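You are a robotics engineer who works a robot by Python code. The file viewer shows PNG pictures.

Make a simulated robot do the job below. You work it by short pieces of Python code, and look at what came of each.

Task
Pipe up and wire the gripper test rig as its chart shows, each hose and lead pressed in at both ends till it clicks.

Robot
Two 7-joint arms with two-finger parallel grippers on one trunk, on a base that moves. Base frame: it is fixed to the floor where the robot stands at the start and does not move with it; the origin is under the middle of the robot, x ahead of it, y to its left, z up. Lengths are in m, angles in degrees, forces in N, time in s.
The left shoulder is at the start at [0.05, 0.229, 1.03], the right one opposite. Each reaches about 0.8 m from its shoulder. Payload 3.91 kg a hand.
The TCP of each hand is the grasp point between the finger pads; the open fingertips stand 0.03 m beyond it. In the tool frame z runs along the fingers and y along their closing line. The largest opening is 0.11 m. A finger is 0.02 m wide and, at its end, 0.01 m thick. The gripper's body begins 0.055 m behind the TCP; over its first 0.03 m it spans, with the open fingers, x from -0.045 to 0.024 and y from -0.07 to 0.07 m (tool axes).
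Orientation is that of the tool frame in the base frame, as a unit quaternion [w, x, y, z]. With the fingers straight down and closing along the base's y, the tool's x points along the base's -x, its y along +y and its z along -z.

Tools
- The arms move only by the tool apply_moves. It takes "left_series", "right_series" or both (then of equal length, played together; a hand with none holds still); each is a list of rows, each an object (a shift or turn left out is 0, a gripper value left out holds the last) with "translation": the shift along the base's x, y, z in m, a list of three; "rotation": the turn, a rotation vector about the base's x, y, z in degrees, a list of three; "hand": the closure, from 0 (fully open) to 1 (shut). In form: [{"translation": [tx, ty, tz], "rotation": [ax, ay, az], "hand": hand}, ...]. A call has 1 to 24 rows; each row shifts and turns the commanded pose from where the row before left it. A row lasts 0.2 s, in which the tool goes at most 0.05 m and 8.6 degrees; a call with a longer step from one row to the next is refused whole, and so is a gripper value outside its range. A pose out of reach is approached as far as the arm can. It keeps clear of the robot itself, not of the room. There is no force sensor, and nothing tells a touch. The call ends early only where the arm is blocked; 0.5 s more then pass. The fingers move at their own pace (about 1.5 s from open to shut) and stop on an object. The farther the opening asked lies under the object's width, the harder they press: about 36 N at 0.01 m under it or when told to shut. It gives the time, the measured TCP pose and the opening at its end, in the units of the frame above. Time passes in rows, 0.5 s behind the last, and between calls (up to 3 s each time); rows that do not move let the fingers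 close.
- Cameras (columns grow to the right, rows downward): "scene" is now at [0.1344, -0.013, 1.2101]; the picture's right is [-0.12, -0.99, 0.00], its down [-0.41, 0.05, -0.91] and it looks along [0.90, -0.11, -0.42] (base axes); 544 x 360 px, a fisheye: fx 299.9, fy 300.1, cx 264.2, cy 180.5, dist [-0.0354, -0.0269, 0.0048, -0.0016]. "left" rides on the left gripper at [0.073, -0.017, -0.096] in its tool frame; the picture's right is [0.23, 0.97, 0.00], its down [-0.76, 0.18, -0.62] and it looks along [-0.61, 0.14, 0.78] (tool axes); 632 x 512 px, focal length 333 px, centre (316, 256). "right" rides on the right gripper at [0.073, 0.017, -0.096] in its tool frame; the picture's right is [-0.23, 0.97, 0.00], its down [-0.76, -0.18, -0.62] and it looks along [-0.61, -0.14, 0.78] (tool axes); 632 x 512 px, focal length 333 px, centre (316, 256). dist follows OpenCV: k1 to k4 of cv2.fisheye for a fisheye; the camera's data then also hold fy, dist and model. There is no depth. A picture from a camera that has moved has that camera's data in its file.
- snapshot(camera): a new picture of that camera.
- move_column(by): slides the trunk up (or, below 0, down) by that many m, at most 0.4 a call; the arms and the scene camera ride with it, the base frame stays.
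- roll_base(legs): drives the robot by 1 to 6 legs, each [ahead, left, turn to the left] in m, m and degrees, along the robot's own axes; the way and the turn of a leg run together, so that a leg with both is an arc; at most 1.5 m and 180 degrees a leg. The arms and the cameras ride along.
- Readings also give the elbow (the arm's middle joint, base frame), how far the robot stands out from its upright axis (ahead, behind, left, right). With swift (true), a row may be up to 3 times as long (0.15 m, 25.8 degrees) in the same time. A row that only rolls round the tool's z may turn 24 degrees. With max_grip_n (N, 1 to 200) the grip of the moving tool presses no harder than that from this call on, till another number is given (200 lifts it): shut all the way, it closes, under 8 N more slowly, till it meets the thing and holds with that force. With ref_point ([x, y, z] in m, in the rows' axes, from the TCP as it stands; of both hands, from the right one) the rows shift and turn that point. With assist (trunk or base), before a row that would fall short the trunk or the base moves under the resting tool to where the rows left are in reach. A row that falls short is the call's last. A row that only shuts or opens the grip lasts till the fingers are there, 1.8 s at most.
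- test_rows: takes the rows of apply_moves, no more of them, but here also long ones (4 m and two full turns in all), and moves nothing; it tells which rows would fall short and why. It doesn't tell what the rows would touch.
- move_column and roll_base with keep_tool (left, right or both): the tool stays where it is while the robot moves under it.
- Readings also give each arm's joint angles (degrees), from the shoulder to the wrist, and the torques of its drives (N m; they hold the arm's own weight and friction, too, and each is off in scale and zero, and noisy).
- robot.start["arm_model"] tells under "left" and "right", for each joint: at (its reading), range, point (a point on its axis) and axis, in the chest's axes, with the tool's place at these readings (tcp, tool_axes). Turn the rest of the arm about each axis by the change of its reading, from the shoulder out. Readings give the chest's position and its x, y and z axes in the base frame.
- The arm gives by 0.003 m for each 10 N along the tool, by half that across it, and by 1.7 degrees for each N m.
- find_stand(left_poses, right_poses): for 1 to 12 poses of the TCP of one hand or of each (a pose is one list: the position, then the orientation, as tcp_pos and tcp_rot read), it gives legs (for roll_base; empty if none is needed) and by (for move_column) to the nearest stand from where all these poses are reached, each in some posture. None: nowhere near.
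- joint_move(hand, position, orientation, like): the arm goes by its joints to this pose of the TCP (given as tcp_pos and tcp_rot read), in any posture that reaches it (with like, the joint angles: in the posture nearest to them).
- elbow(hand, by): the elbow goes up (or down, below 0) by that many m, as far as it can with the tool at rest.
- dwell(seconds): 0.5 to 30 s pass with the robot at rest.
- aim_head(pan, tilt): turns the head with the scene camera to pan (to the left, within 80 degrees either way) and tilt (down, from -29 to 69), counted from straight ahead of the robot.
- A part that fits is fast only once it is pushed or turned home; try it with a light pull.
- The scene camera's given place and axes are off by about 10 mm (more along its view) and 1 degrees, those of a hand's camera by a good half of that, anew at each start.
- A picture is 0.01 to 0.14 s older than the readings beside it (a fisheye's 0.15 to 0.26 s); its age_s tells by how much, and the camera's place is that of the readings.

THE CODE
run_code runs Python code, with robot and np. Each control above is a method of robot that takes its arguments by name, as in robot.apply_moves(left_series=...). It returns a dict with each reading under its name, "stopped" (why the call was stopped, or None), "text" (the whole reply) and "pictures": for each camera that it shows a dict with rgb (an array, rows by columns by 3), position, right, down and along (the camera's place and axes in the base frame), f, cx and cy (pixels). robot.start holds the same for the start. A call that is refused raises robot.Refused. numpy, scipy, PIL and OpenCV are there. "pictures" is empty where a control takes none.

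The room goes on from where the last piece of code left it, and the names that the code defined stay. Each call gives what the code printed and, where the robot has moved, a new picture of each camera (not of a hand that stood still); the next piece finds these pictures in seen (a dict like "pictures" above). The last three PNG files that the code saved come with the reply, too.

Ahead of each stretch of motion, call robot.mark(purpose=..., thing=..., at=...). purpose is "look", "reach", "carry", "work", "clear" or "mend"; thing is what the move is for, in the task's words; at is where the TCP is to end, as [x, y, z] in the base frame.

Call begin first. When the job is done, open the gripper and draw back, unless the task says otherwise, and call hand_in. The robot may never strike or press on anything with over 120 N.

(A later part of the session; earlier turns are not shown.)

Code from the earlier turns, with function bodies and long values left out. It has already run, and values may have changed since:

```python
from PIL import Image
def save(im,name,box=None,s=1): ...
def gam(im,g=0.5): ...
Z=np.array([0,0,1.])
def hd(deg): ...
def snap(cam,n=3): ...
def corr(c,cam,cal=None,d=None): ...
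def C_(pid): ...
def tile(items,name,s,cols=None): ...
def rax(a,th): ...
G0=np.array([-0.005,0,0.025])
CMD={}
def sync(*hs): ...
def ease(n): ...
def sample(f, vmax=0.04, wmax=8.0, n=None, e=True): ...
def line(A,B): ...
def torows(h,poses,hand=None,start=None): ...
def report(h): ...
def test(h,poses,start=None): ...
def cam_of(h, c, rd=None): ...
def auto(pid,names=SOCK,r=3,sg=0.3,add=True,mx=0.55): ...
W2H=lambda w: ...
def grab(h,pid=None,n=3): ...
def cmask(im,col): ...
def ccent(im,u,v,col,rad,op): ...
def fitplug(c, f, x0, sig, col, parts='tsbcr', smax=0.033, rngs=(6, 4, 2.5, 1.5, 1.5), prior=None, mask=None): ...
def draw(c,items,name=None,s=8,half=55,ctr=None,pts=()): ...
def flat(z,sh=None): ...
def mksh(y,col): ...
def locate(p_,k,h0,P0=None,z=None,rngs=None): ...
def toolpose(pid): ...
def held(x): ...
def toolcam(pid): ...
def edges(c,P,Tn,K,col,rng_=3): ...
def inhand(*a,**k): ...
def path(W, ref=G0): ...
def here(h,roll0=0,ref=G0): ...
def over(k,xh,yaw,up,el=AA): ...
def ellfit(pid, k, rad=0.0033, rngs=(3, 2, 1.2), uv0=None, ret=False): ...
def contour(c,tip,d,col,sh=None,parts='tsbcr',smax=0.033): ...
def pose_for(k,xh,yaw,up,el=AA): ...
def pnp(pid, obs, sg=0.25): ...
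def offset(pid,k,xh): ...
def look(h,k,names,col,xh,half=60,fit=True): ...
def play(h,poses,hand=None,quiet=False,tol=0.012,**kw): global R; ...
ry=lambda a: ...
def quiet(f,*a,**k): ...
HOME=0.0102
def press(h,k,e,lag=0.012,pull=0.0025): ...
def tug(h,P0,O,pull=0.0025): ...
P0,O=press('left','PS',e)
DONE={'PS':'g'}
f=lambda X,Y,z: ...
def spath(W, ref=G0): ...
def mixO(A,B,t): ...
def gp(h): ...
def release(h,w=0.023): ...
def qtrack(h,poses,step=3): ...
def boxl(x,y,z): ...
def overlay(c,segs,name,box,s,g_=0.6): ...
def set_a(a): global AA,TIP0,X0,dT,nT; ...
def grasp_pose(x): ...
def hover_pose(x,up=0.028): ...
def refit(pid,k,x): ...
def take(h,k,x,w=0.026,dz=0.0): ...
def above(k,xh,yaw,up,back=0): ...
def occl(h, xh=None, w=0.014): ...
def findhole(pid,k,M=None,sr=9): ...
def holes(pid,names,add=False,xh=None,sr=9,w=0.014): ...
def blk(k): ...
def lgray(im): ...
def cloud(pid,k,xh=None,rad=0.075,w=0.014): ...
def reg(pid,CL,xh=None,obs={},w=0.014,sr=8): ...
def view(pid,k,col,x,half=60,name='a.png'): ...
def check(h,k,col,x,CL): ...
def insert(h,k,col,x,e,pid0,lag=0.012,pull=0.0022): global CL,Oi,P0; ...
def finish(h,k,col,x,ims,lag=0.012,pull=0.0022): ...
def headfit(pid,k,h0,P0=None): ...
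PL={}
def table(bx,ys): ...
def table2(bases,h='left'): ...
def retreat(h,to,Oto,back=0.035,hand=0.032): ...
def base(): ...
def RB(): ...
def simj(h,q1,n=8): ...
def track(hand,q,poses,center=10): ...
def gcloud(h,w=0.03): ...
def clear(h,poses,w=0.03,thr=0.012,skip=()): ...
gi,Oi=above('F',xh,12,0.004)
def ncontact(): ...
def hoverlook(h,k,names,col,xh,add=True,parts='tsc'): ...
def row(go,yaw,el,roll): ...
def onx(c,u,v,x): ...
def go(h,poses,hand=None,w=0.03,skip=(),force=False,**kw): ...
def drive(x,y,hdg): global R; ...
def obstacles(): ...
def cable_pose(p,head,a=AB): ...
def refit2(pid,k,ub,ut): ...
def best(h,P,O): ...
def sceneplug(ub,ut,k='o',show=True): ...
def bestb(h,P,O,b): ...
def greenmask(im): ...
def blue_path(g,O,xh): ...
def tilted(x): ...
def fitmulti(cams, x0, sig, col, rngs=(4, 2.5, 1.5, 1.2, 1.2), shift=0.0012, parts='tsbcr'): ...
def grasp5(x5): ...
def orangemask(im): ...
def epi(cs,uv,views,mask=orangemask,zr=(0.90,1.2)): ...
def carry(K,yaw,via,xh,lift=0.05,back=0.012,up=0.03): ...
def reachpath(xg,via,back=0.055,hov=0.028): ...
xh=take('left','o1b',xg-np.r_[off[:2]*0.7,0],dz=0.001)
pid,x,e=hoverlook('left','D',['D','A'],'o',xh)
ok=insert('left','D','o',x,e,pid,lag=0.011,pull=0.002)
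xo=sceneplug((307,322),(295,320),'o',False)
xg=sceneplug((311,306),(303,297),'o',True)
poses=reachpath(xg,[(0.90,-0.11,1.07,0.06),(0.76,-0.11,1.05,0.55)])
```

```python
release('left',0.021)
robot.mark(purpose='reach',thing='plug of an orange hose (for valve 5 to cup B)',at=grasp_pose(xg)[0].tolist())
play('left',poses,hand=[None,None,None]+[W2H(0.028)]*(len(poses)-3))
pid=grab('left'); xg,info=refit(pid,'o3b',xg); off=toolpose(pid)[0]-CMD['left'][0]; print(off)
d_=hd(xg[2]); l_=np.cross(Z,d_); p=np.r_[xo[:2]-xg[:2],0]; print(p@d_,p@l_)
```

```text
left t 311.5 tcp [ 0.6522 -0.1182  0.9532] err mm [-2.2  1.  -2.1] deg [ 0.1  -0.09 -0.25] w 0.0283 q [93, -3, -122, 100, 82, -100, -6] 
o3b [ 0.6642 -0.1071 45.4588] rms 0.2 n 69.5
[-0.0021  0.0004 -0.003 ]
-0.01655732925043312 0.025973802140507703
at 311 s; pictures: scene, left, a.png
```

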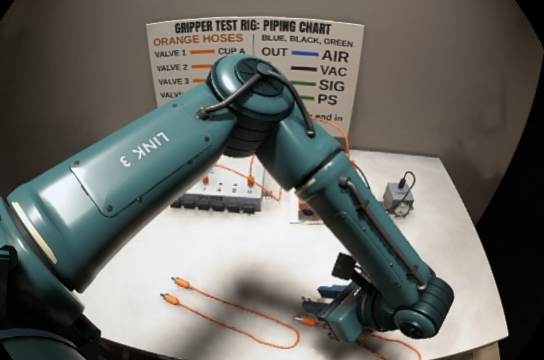

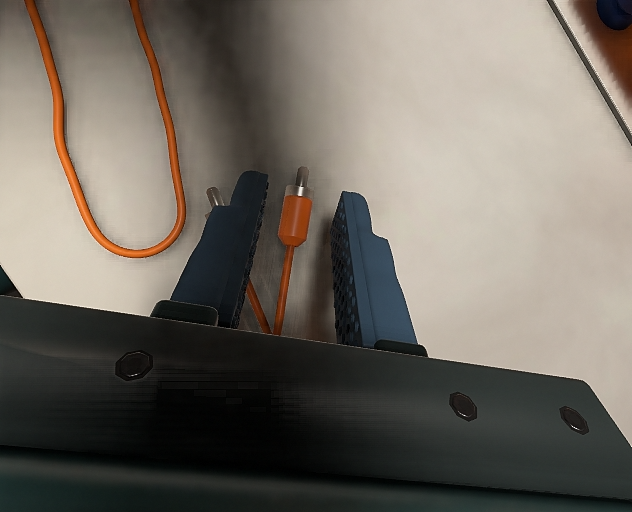

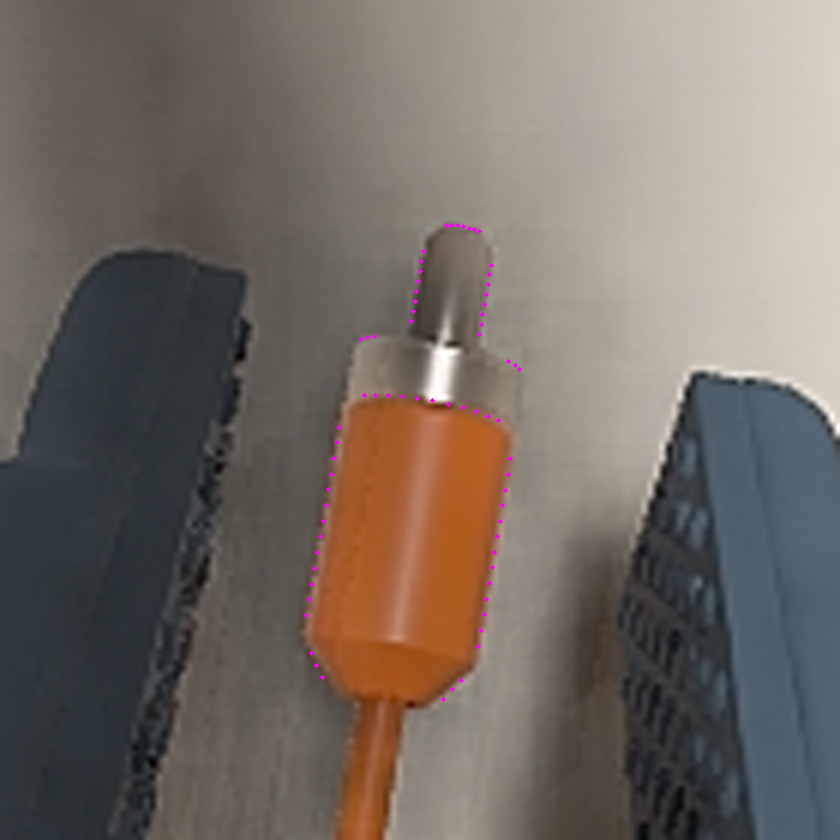

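```python
xh=take('left','o3b',xg-np.r_[off[:2]*0.7,0],w=0.021,dz=0.0015); print(xh,ncontact()); xh[2]=0.5*(xh[2]+ncontact())
for xx in([0.63,-0.18,85],[0.63,-0.18,110],[0.64,-0.22,130],[0.6,-0.2,160],[0.64,-0.14,100]): print(xx,best('left',*grasp_pose(xx)))
poses=carry('B',-15,[(0.72,-0.13,1.04,0.4),(0.82,-0.145,1.05,0.9)],xh)
```

```text
left t 313.1 tcp [ 0.6547 -0.1189  0.9294] err mm [-0.6 -1.   0.6] deg [ 0.1  -0.09 -0.35] w 0.0125 q [90, -4, -124, 98, 80, -99, -6] 
l137 in hand d,y,n mm [ 40.68   0.05 -23.7 ] yaw,pitch [ 0.09 -0.16] rms 0.2 31.1
nominal [ 41.3   0.  -22.3]
[ 0.0407  0.     -0.0237  0.0904 -0.1601] -0.023417259403459206
[0.63, -0.18, 85] [  80  -16 -115   61   98 -108    7    7  105]
[0.63, -0.18, 110] [  82  -14 -118   53  114 -104   20    9  110]
[0.64, -0.22, 130] [  74  -19 -105   29  107 -110   25    4   95]
[0.6, -0.2, 160] [  76    3 -104   64  122  -89   62   26   95]
[0.64, -0.14, 100] [  86   -8 -122   68  112 -100   17   15  115]
20
([103, 2, -119, 108, 88, -95, 6], 0.0)
([108, 11, -114, 111, 87, -91, 20], 0.0)
([107, 19, -110, 113, 79, -88, 37], 0.0)
([102, 25, -106, 116, 67, -87, 56], 0.0)
([96, 30, -102, 117, 53, -86, 75], 0.0)
([83, 33, -94, 109, 36, -83, 86], 0.0)
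([71, 32, -87, 100, 25, -78, 85], 0.0)
near: {('fing', 'C'): (2.2, 20)} of 21
wrist-shoulder 0.35
at 313 s; pictures: scene, left, a.png
```

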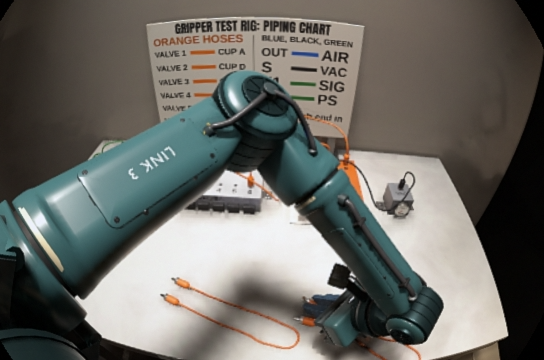

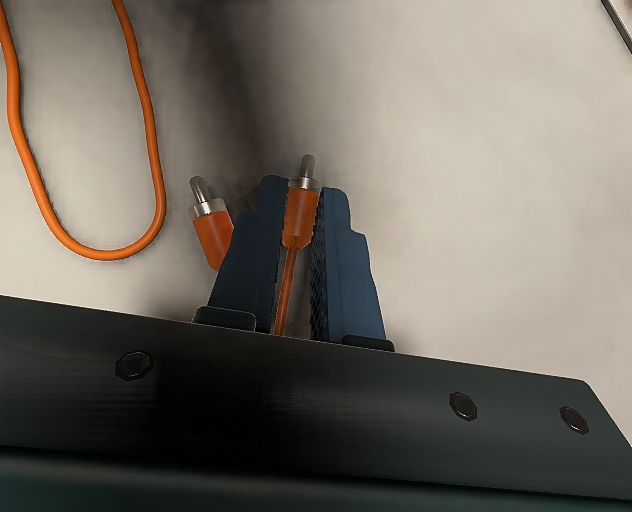

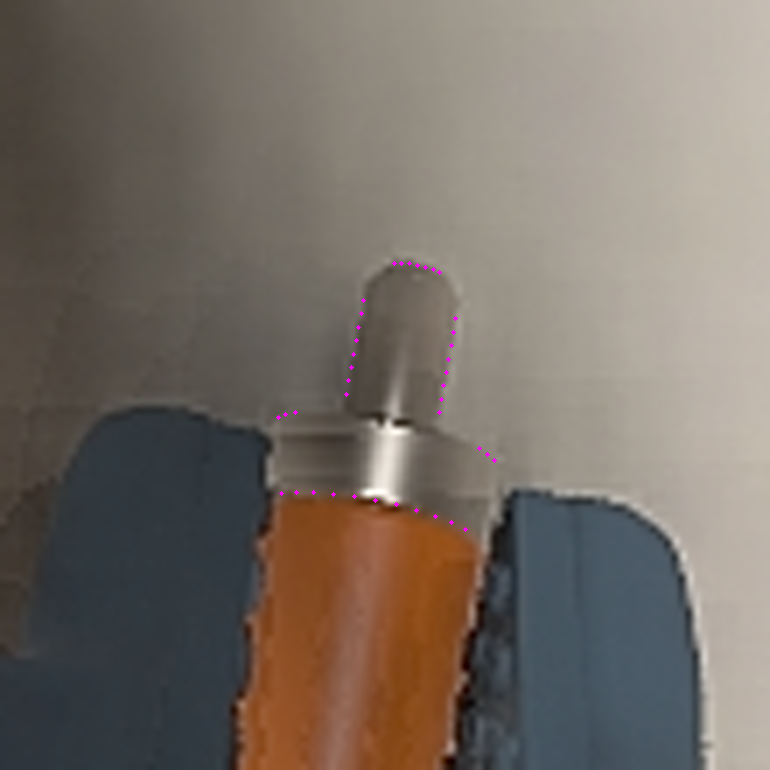

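```python
robot.mark(purpose='carry',thing='orange hose plug to cup B',at=poses[-1][0].tolist())
go('left',[(p+[0,0.001,0.001],o) for p,o in poses],w=0.0125)
pid,x,e=hoverlook('left','B',['B','A','C'],'o',xh)
```

```text
q [104, 24, -107, 115, 72, -87, 50] [71, 32, -87, 100, 25, -78, 85] max err 0.0
near: {} of 20
left t 317.6 tcp [ 0.8729 -0.1464  1.004 ] err mm [-2.5  0.  -1. ] deg [ 0.01  0.14 -0.23] w 0.0125 q [87, 31, -107, 101, 33, -71, 97] 
l138 in hand d,y,n mm [ 40.44   0.2  -23.53] yaw,pitch [ 0.06 -0.13] rms 0.27 37.4
l138 B:d[-0.6, -4.8] sc0.51 rms0.51 n31 BAD; A:d[-1.0, 1.3] sc0.99 rms0.19 n36; C:d[-0.8, 1.2] sc1.00 rms0.17 n36
dp [-0.1  0.2 -0.5] {'A': [0.0, -0.0], 'C': [0.0, 0.0]}
tip-hole mm [-2.57  1.52  3.48] tool-cmd [-2.51  0.45 -1.65] axis [ 0.001  0.001 -1.   ]
at 318 s; pictures: scene, left, a.png
```

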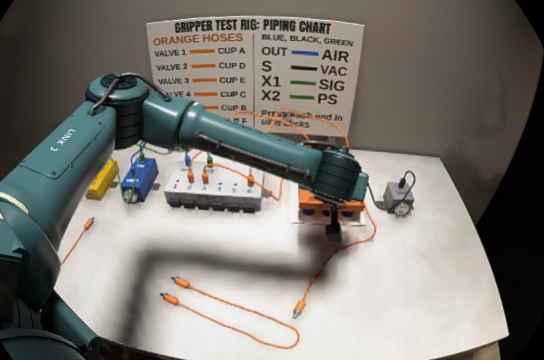

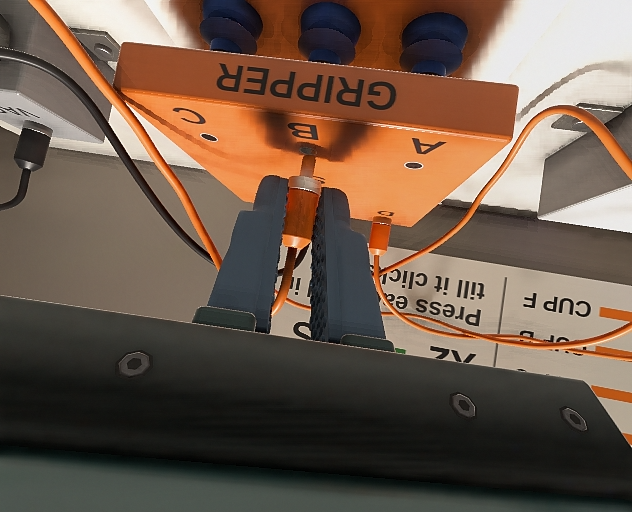

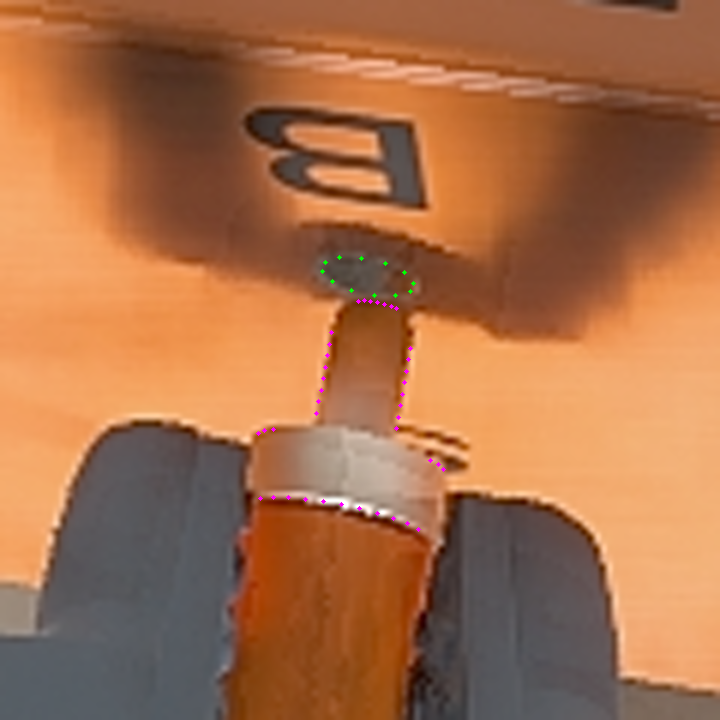

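```python
ok=insert('left','B','o',x,e,pid,lag=0.011,pull=0.002); print(ok,DONE)
```

```text
left t 318.6 tcp [ 0.8772 -0.148   0.9983] err mm [-0.7 -0.1  2.3] deg [-0.15 -0.25  0.25] w 0.0125 q [86, 30, -107, 99, 32, -71, 97] 
reg [-0.  -0.4  0.4] [ 0.16 -0.01 -0.  ] n 544/650 rms 0.31
slip -0.14 tip-hole mm [ 2.05 -0.68 -0.52] tool-cmd [-0.63 -0.42  3.13] axis [ 0.004  0.003 -1.   ]
NOT ENTERED
False {'PS': 'g', 'X2': 'g', 'F': 'o', 'V6': 'o', 'VAC': 'k', 'S': 'k', 'V3': 'o', 'E': 'o', 'SIG': 'g', 'X1': 'g', 'OUT': 'b', 'AIR': 'b', 'V2': 'o', 'D': 'o'}
at 319 s; pictures: scene, left, a.png
```

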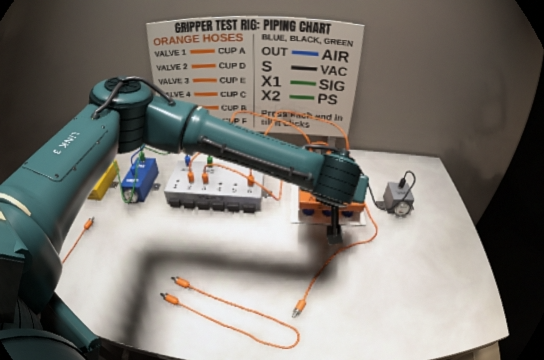

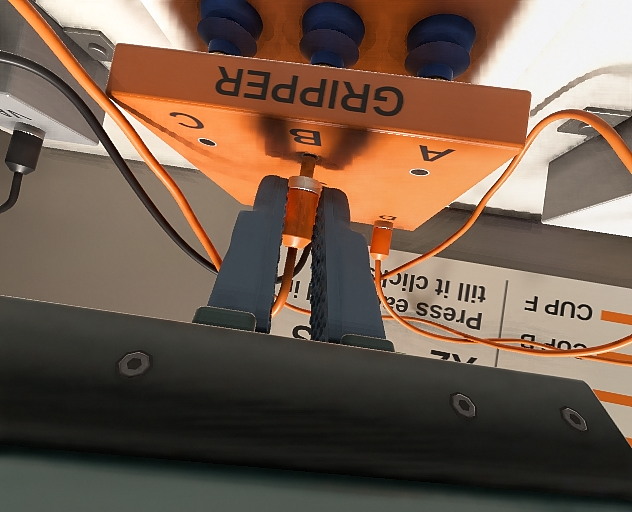

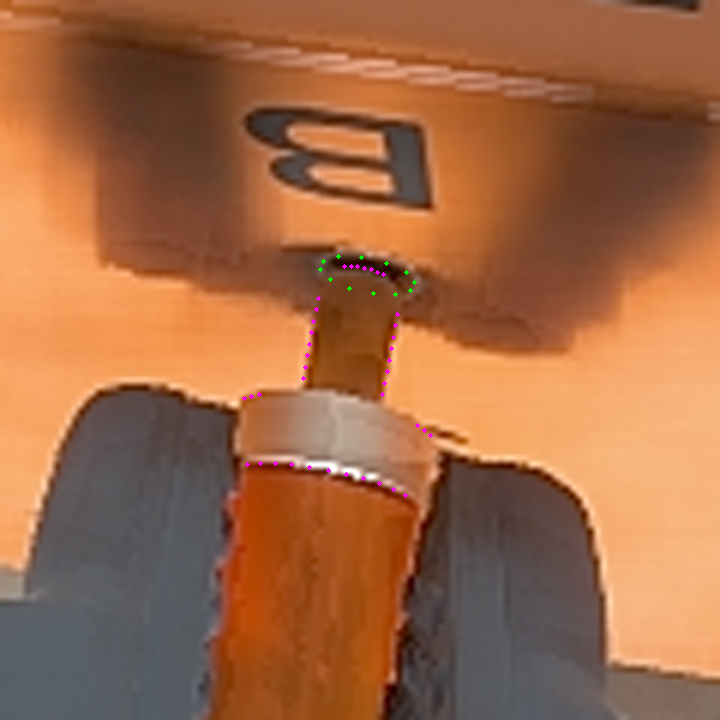

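```python
def retry(h,k,col,x,dxy,lag=0.011,pull=0.002):
    global P0
    O=Oi; t=lambda a:rax(O[:,1],np.radians(a))@O; Pa=P0.copy(); P0=P0+np.r_[dxy,0]; D=lambda z:P0+[0,0,z]
    play(h,[(0.5*(Pa+P0)+[0,0,0.0015],O),(D(0.0015),O),(D(-0.002),O),(D(-0.0055),t(0.2))],tol=0.04)
    pid,e1,im1=check(h,k,col,x,CL); ims=[im1]; ok=False
    if e1[2]<-0.0013: ok=finish(h,k,col,x,ims,lag,pull)
    else: print('NOT ENTERED')
    Image.fromarray(np.hstack(ims)).save('a.png'); return ok
robot.mark(purpose='mend',thing='line the plug up with cup B again and press it in',at=(P0+[-0.002,0.0007,-HOME]).tolist())
ok=retry('left','B','o',x,np.array([-0.002,0.0007])); print(ok)
```

```text
left t 319.7 tcp [ 0.8771 -0.1488  0.9982] err mm [ 1.2 -1.6  2.2] deg [-0.11 -0.25  0.14] w 0.0126 q [86, 30, -106, 99, 32, -71, 97] 
reg [-0.2  0.3 -0.8] [0.12 0.07 0.06] n 531/611 rms 0.32
slip -0.25 tip-hole mm [ 1.06 -0.37 -2.83] tool-cmd [ 0.45 -0.83  0.75] axis [ 0.002  0.002 -1.   ]
left t 320.6 tcp [ 0.8756 -0.1478  0.9903] err mm [-0.3 -0.6 10. ] deg [-0.47 -1.16  0.2 ] w 0.0126 q [85, 30, -108, 98, 31, -70, 98] 
[5.05, 0.76, 2.1, 0.47, 1.53, 0.45, 0.08]
reg [-0.3  0.1 -0.7] [ 0.01  0.02 -0.01] n 344/462 rms 0.21
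slip -0.29 tip-hole mm [  0.7   -0.31 -10.62] tool-cmd [-0.13 -0.6   8.47] axis [ 0.007 -0.002 -1.   ]
left t 321.3 tcp [ 0.8759 -0.148   0.9907] err mm [-0.  -0.8 -2.6] deg [0.29 0.26 0.02] w 0.0126 q [85, 30, -107, 98, 32, -70, 98] 
[14.24, 1.17, 7.96, 0.66, -0.68, -0.16, -0.04]
reg [ 0.   0.1 -0.5] [-0.05 -0.01  0.03] n 344/462 rms 0.21
slip -0.27 tip-hole mm [  0.63  -0.26 -10.57] tool-cmd [ 0.2  -0.81 -4.2 ] axis [-0.002  0.006 -1.   ]
HOLDS
True
at 321 s; pictures: scene, left, a.png
```

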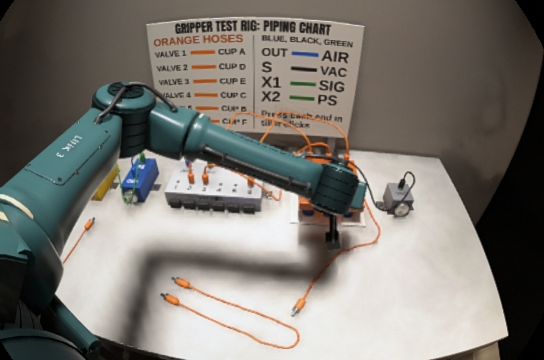

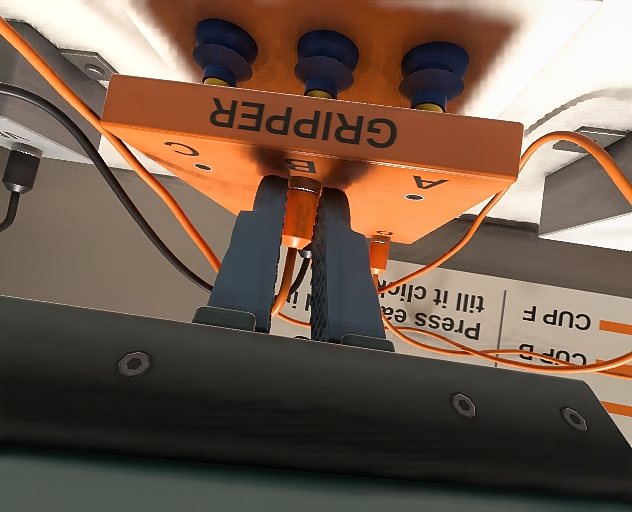

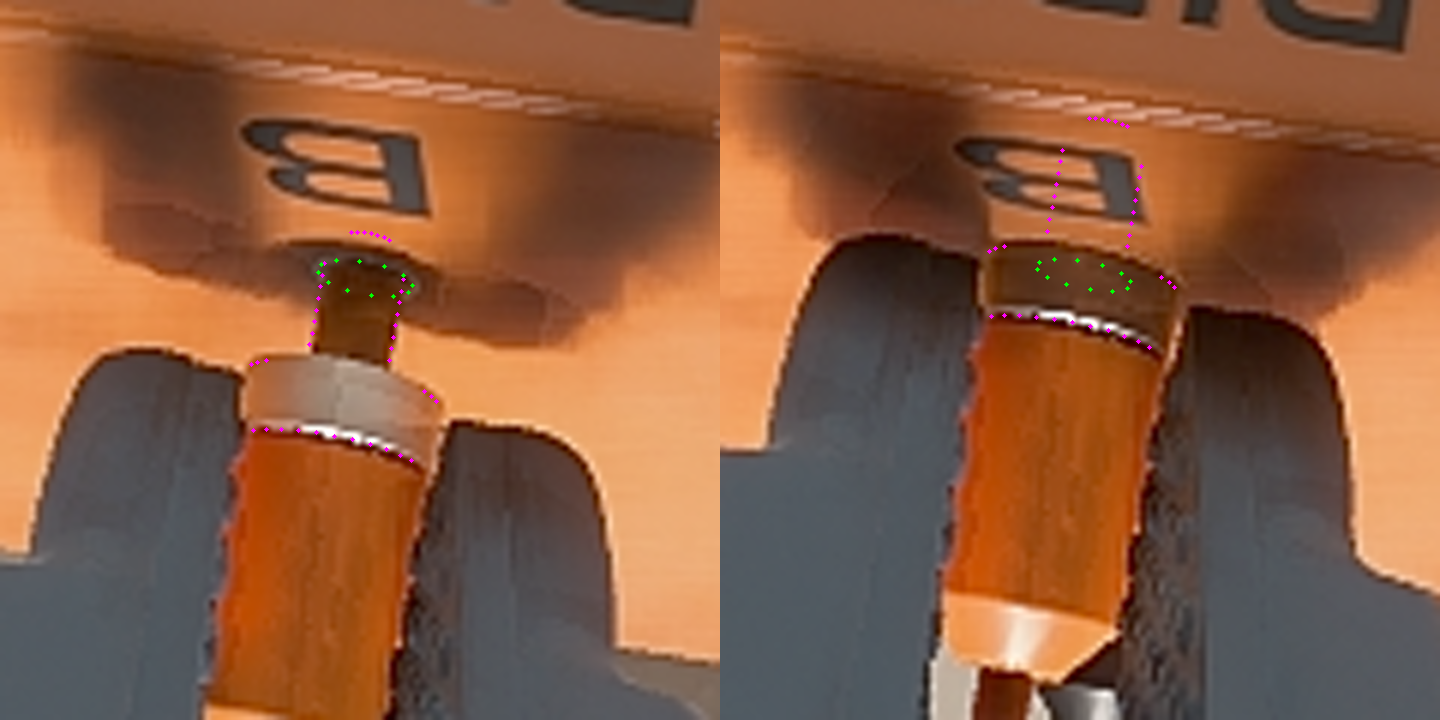

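```python
xg=sceneplug((301,305),(293,316),'o',True)
set_a(42); poses=reachpath(xg,[(0.80,-0.125,1.05,0.25),(0.71,-0.095,1.02,0.75)])
```

```text
init [ 0.6709 -0.0872  0.905 ] 147.7 fit [  0.6687  -0.0858 151.6148] 0.22 67.0
15
([81, 35, -89, 113, 40, -87, 88], 0.0)
([95, 34, -95, 110, 74, -86, 81], 0.0)
([97, 32, -98, 102, 98, -88, 71], 0.0)
([91, 28, -100, 93, 113, -95, 62], 0.0)
([79, 22, -101, 78, 116, -99, 52], 0.0)
([79, 22, -101, 78, 116, -99, 52], 0.0)
near: {('fing', 'plugB'): (8.6, 0), ('fing', 'table'): (0.3, 15)} of 16
every row is in reach
[  87   16 -121   75  129  -87   44   26  115]
at 321 s; pictures: scene, a.png
```

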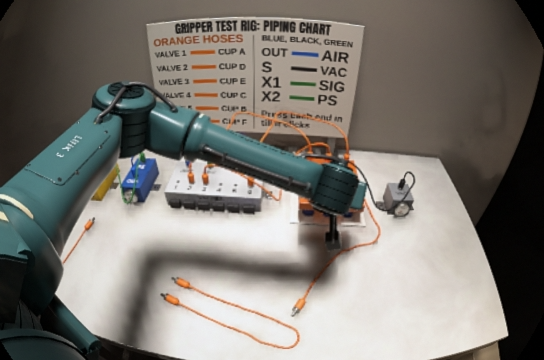

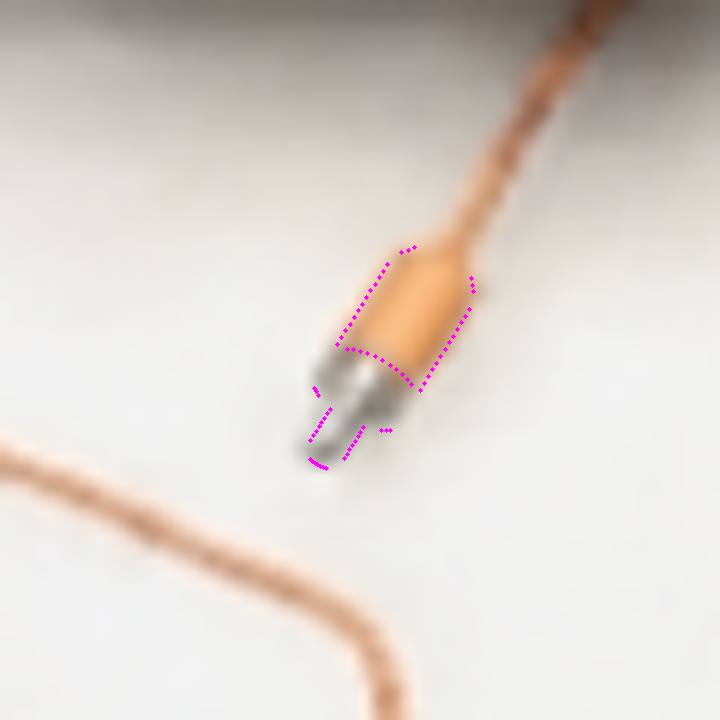

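```python
release('left')
robot.mark(purpose='reach',thing='other plug of the cup B hose',at=grasp_pose(xg)[0].tolist())
play('left',poses,hand=[None,None]+[W2H(0.032)]*(len(poses)-2))
pid=grab('left'); xg,info=refit(pid,'o3a',xg); off=toolpose(pid)[0]-CMD['left'][0]; print(off)
```

```text
left t 325.9 tcp [ 0.6819 -0.0938  0.9557] err mm [ 0.2 -0.9  0.4] deg [ 0.06  0.2  -0.03] w 0.0324 q [76, 22, -96, 78, 113, -102, 53] 
o3a [  0.6673  -0.0849 149.1981] rms 0.18 n 72.0
[-0.     -0.0012 -0.0002]
at 326 s; pictures: scene, left, a.png
```

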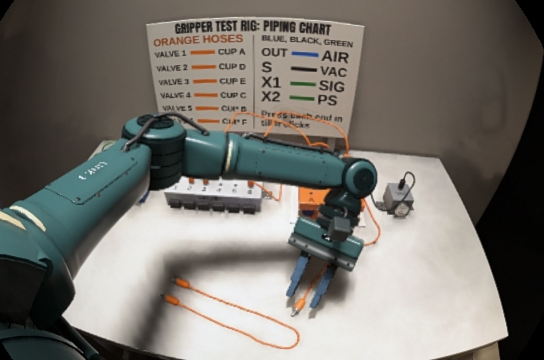

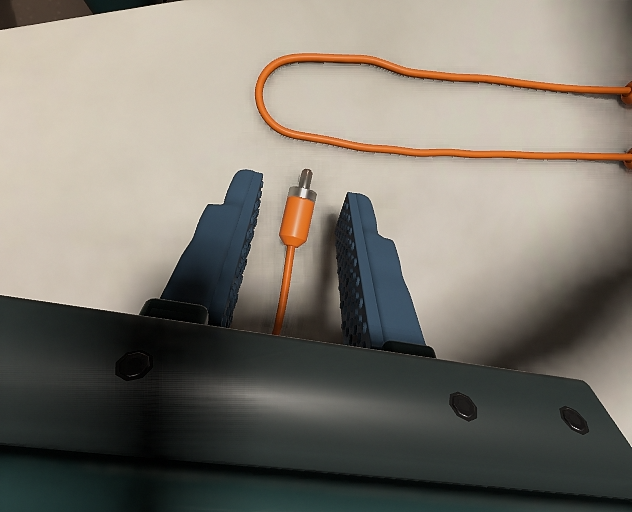

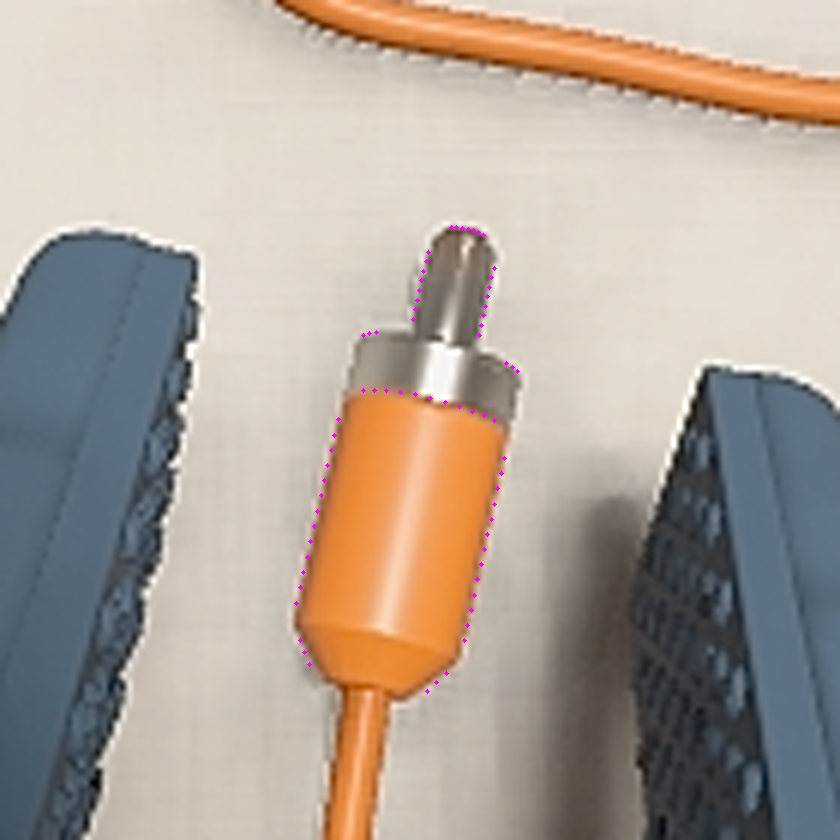

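```python
xh=take('left','o3a',xg-np.r_[off[:2]*0.7,0],dz=0.001); print(xh,ncontact()); xh[2]=0.5*(xh[2]+ncontact())
poses=carry('V5',-5,[(0.725,-0.04,1.06,0.35),(0.80,0.04,1.07,0.78),(0.855,0.06,1.01,1.0)],xh,back=0.04,up=0.014)
print(np.round([p[0]+p[1]@G0 for p in poses[-6:]],3))
```

```text
left t 327.7 tcp [ 0.6801 -0.0916  0.9286] err mm [ 0.1 -0.   0.3] deg [ 0.14  0.17 -0.05] w 0.0123 q [74, 20, -99, 75, 111, -100, 50] 
l144 in hand d,y,n mm [ 41.41   0.13 -23.91] yaw,pitch [-0.11 -0.13] rms 0.21 39.8
nominal [ 41.3   0.  -22.3]
[ 0.0414  0.0001 -0.0239 -0.113  -0.1288] -0.023417259403459206
16
([90, 28, -100, 94, 114, -96, 62], 0.0)
([104, 42, -101, 110, 104, -92, 70], 0.0)
([103, 57, -99, 126, 81, -89, 78], 0.0)
([86, 69, -93, 135, 46, -84, 85], 0.0)
([61, 65, -81, 118, 22, -71, 86], 0.0)
([58, 63, -77, 114, 23, -69, 82], 0.0)
near: {('fing', 'plugV6'): (11.1, 16), ('fing', 'V'): (2.9, 16)} of 17
wrist-shoulder 0.27
[[0.805 0.043 1.069]
 [0.824 0.053 1.048]
 [0.846 0.059 1.019]
 [0.875 0.059 0.995]
 [0.911 0.057 0.98 ]
 [0.93  0.055 0.977]]
at 328 s; pictures: scene, left, a.png
```

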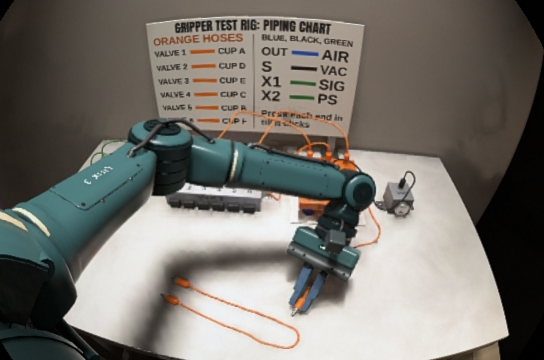

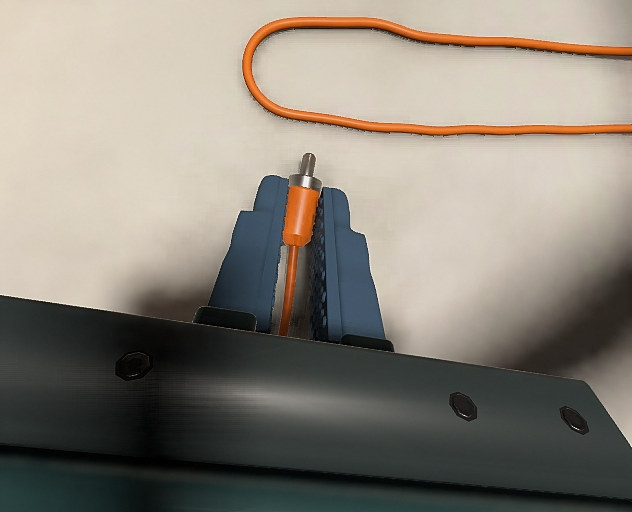

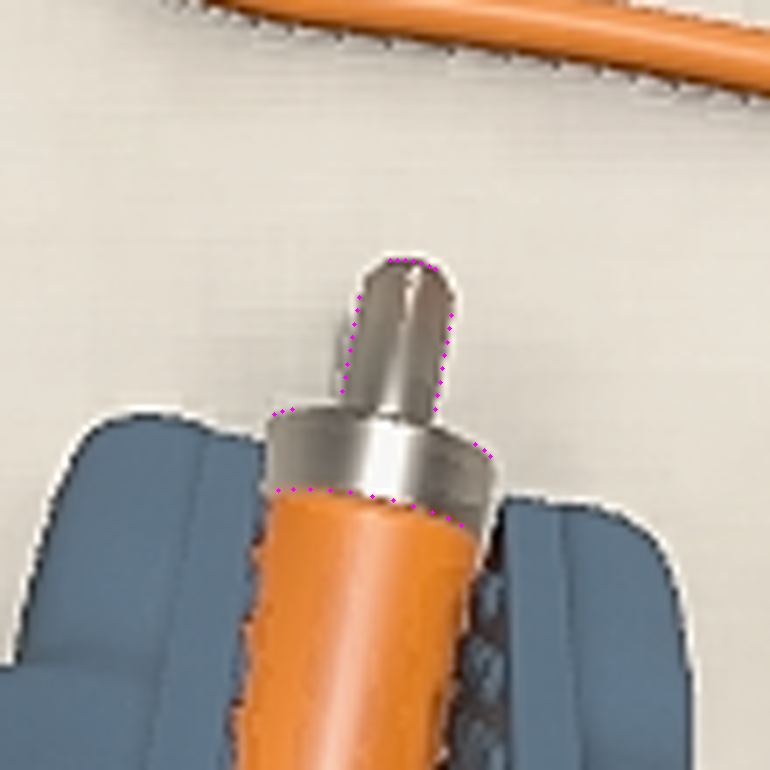

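```python
robot.mark(purpose='carry',thing='cup B hose plug to valve 5',at=poses[-1][0].tolist())
go('left',poses[:-2],w=0.0125)
pid=grab('left'); ob=holes(pid,['V5','V4','V1'],False,xh); c,_=snap('scene',2); cs=corr(c,'scene'); save(gam(c['rgb'],0.8),'b.png',(150,70,400,270),5)
```

```text
q [104, 52, -100, 121, 89, -90, 76] [65, 68, -85, 126, 22, -76, 90] max err 0.0
near: {} of 14
left t 331.1 tcp [0.854  0.0598 1.0096] err mm [ 0.8 -1.3  1.9] deg [ 0.44 -0.12  0.05] w 0.0121 q [84, 67, -107, 126, 24, -73, 96] 
l145 V5:d[0.4, 0.7] sc1.00 rms0.11 n23; V4:d[0.5, 0.8] sc1.00 rms0.14 n36; V1:d[-0.1, 0.7] sc1.00 rms0.14 n36
at 331 s; pictures: scene, left, b.png
```

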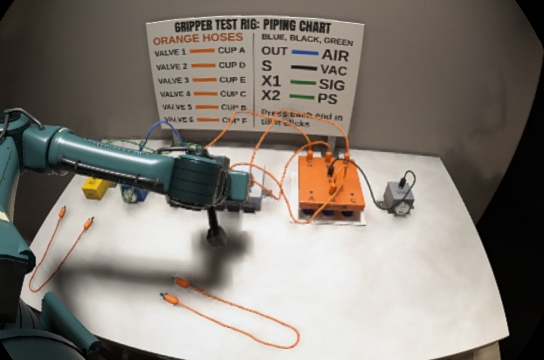

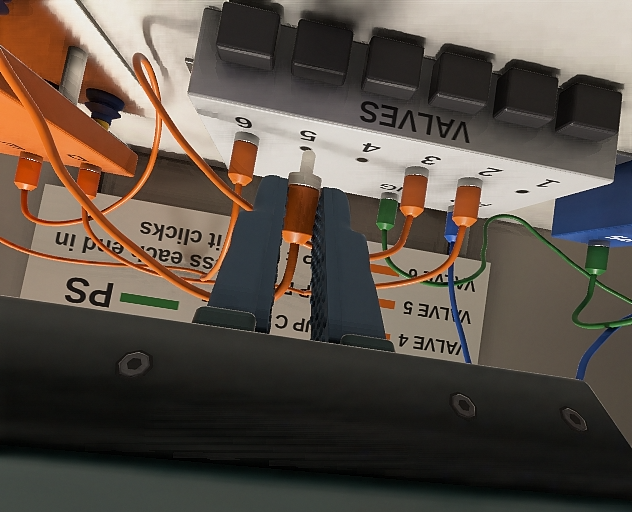

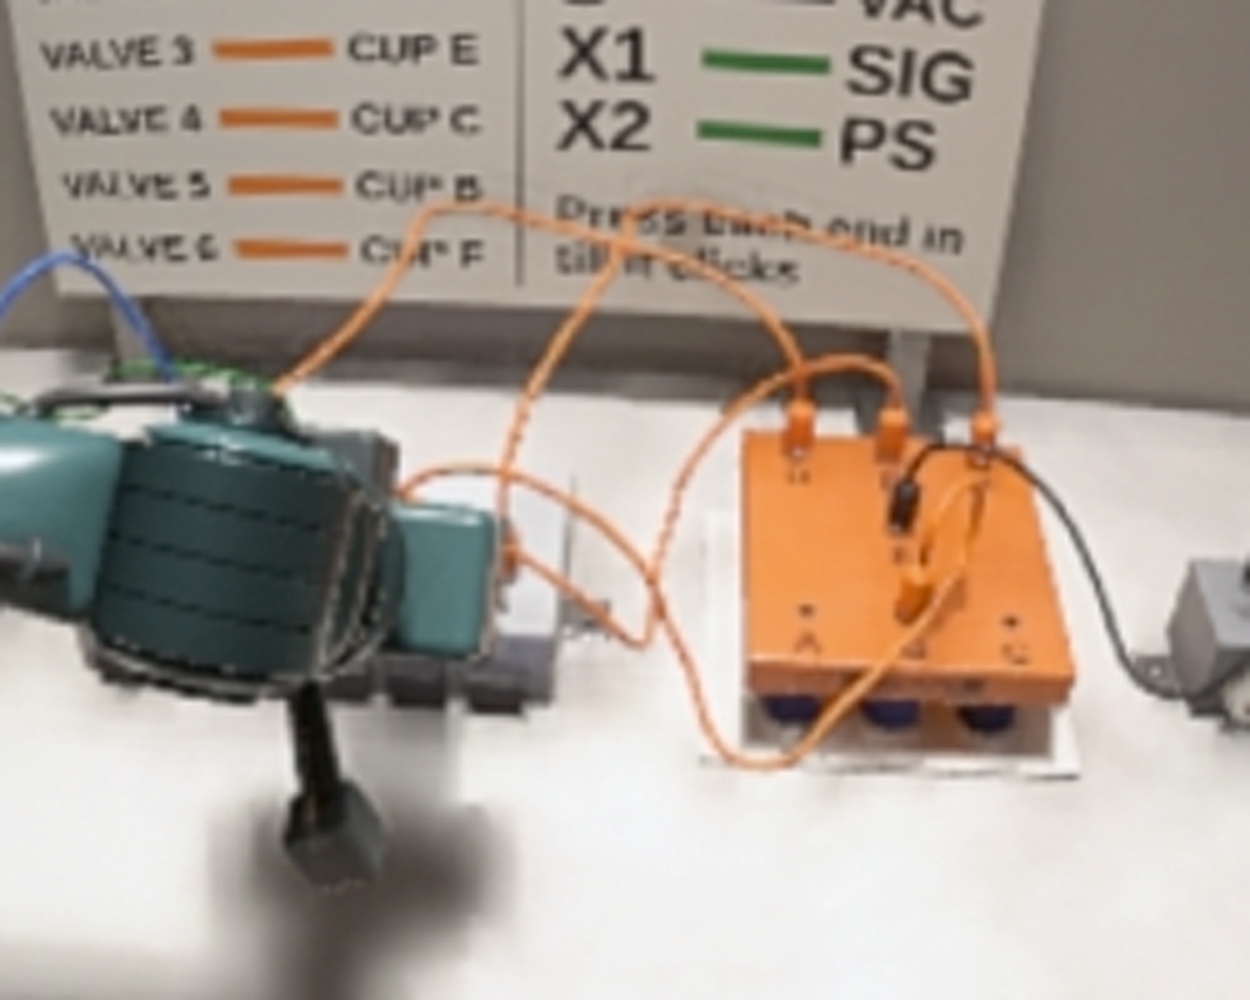

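```python
ps=sample(spath([gp('left'),above('V5',xh,-5,0.008,0.025),above('V5',xh,-5,0.004)]),0.025)
play('left',[(p+[-0.0005,0.001,0],o) for p,o in ps])
pid,x,e=hoverlook('left','V5',['V5','V4','V1'],'o',xh)
```

```text
left t 332.4 tcp [0.9078 0.0563 0.9898] err mm [ 0.4 -1.3 -0.2] deg [-0.02  0.05 -0.03] w 0.0121 q [83, 63, -107, 114, 26, -64, 94] 
l146 in hand d,y,n mm [ 42.12  -0.1  -23.65] yaw,pitch [-0.26 -0.11] rms 0.28 34.2
l146 V5:d[0.5, -1.2] sc0.50 rms0.23 n29; V4:d[0.3, -1.2] sc1.00 rms0.15 n36; V1:d[0.3, -1.1] sc1.00 rms0.15 n36
dp [-0.  -0.1  0.5] {'V5': [-0.1, 0.0], 'V4': [0.0, 0.0], 'V1': [0.0, 0.0]}
tip-hole mm [-0.13 -0.54  3.45] tool-cmd [ 0.43 -1.3   0.13] axis [ 0.001 -0.004 -1.   ]
at 332 s; pictures: scene, left, a.png
```

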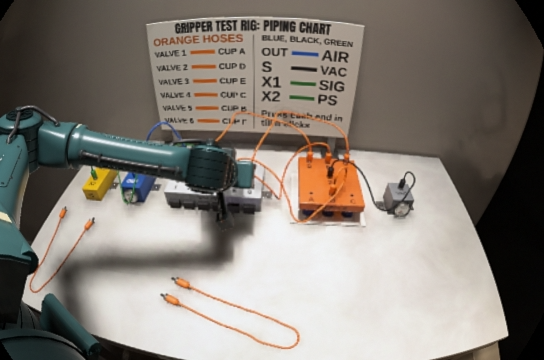

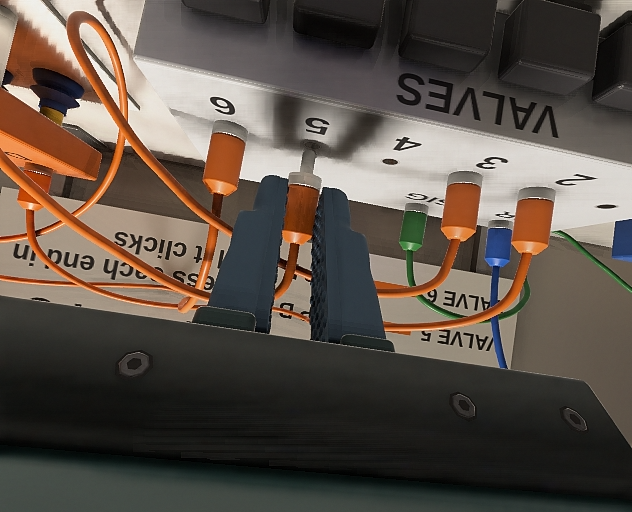

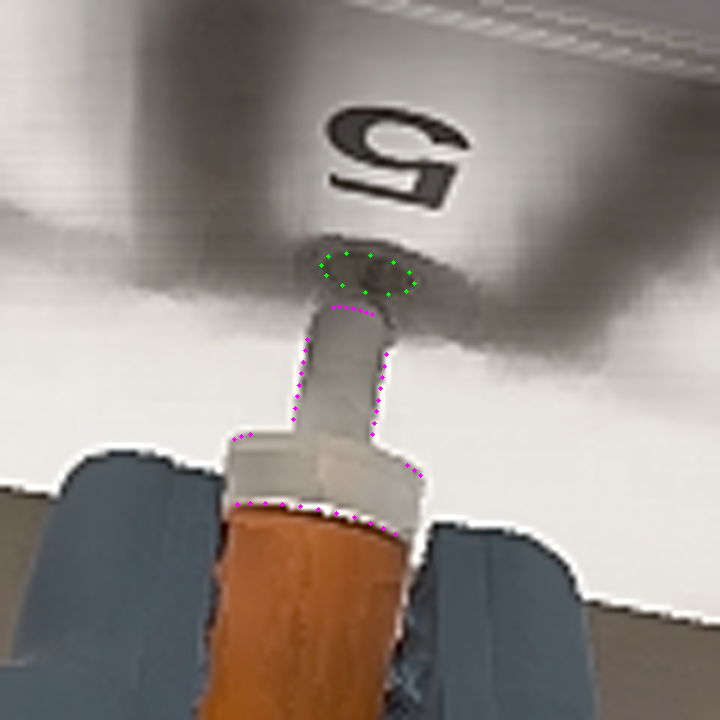

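```python
for p_ in('l144','l145',pid):
    x_=inhand(p_,'o',xh,sig=(.003,.001,.001,1,5),parts='tsbc',rngs=(2.5,1.6,1.2))
tile([(gam(C_(p_)['rgb'],0.8),(255,135,355,275)) for p_ in('l144','l145',pid)],'a.png',5)
```

```text
l144 in hand d,y,n mm [ 41.41   0.09 -23.51] yaw,pitch [-0.3   1.18] rms 0.21 44.5
l145 in hand d,y,n mm [ 42.81  -0.17 -23.71] yaw,pitch [-0.68  4.34] rms 0.13 44.8
l146 in hand d,y,n mm [ 42.83  -0.11 -23.65] yaw,pitch [-0.5   4.44] rms 0.16 43.0
at 332 s; pictures: a.png
```

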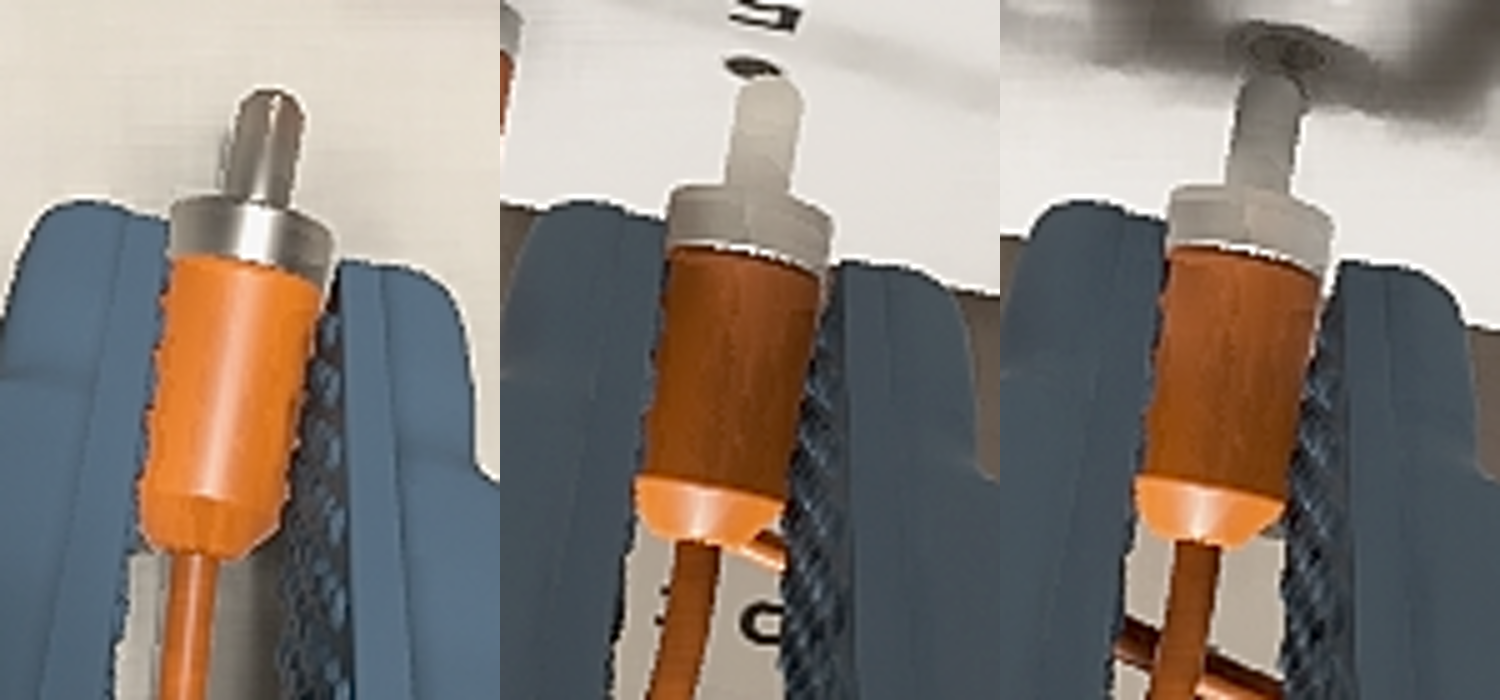

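```python
for p_ in('l80','l81','l93','l96','l130','l131','l132','l137','l138','l144','l145','l146'):
    x_=inhand(p_,'g' if p_ in('l93','l96') else 'o',np.array([0.0413,0,-0.0236,0,0]),sig=(.003,.001,.002,1,5),parts='tsbc',rngs=(3,2.5,1.6,1.2))
```

```text
l80 in hand d,y,n mm [ 41.66   0.11 -25.07] yaw,pitch [-0.59 -0.48] rms 0.19 44.7
l81 in hand d,y,n mm [ 42.01   0.43 -25.9 ] yaw,pitch [0.29 1.25] rms 0.2 40.5
l93 in hand d,y,n mm [ 40.95   0.52 -23.8 ] yaw,pitch [0.8  1.98] rms 0.19 43.1
l96 in hand d,y,n mm [ 41.66   0.63 -25.11] yaw,pitch [1.04 5.14] rms 0.15 44.0
l130 in hand d,y,n mm [ 42.61   0.07 -25.8 ] yaw,pitch [-1.19  2.67] rms 0.21 47.6
l131 in hand d,y,n mm [ 41.13  -0.02 -21.5 ] yaw,pitch [-0.21  2.7 ] rms 0.22 41.6
l132 in hand d,y,n mm [ 41.46   0.03 -22.43] yaw,pitch [-0.43  3.21] rms 0.21 37.5
l137 in hand d,y,n mm [ 41.08   0.04 -24.48] yaw,pitch [-1.01  1.17] rms 0.24 37.0
l138 in hand d,y,n mm [ 40.46   0.15 -22.92] yaw,pitch [-0.38  1.33] rms 0.23 43.2
l144 in hand d,y,n mm [ 41.33   0.08 -23.29] yaw,pitch [-0.29  1.05] rms 0.21 44.5
l145 in hand d,y,n mm [ 42.83  -0.16 -23.75] yaw,pitch [-0.67  4.4 ] rms 0.13 43.8
l146 in hand d,y,n mm [ 42.81  -0.11 -23.57] yaw,pitch [-0.48  4.45] rms 0.17 42.9
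at 332 s; pictures: none, as the robot has not moved
```

```python
ok=insert('left','V5','o',x,e+[-0.0002,0,0],pid,lag=0.011,pull=0.002); print(ok,DONE)
```

```text
left t 333.6 tcp [0.9078 0.0571 0.9834] err mm [ 0.1 -1.1  2.4] deg [-0.1  -0.5   0.08] w 0.0121 q [82, 63, -107, 113, 24, -64, 95] 
reg [ 0.5 -0.3  0.2] [ 0.03 -0.    0.01] n 744/833 rms 0.25
slip -0.10 tip-hole mm [ 0.55 -0.05 -3.23] tool-cmd [ 0.6  -1.36  2.19] axis [ 0.006 -0.004 -1.   ]
left t 334.5 tcp [0.908  0.0567 0.9759] err mm [ 0.3 -1.5 10.6] deg [ 0.08 -1.62  0.06] w 0.0121 q [80, 62, -107, 112, 22, -64, 96] 
[1.73, 0.42, 1.02, 0.31, 1.58, 0.46, 0.11]
reg [-0.7 -0.5 -0.4] [-0.03  0.01 -0.  ] n 592/675 rms 0.24
slip -0.16 tip-hole mm [  0.52  -0.08 -10.62] tool-cmd [ 0.23 -1.52 10.26] axis [ 0.013 -0.001 -1.   ]
left t 335.2 tcp [0.9087 0.0567 0.9758] err mm [ 1.  -1.5 -2.5] deg [ 0.13  0.26 -0.35] w 0.0121 q [81, 62, -106, 112, 24, -64, 95] 
[11.06, 3.26, 7.82, 0.69, -0.64, -0.42, -0.03]
reg [-0.6 -0.6  0.1] [-0.02 -0.08  0.1 ] n 590/673 rms 0.25
slip -0.13 tip-hole mm [  0.45  -0.04 -10.59] tool-cmd [ 0.88 -1.37 -2.29] axis [-0.003 -0.002 -1.   ]
HOLDS
True {'PS': 'g', 'X2': 'g', 'F': 'o', 'V6': 'o', 'VAC': 'k', 'S': 'k', 'V3': 'o', 'E': 'o', 'SIG': 'g', 'X1': 'g', 'OUT': 'b', 'AIR': 'b', 'V2': 'o', 'D': 'o', 'B': 'o', 'V5': 'o'}
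at 335 s; pictures: scene, left, a.png
```

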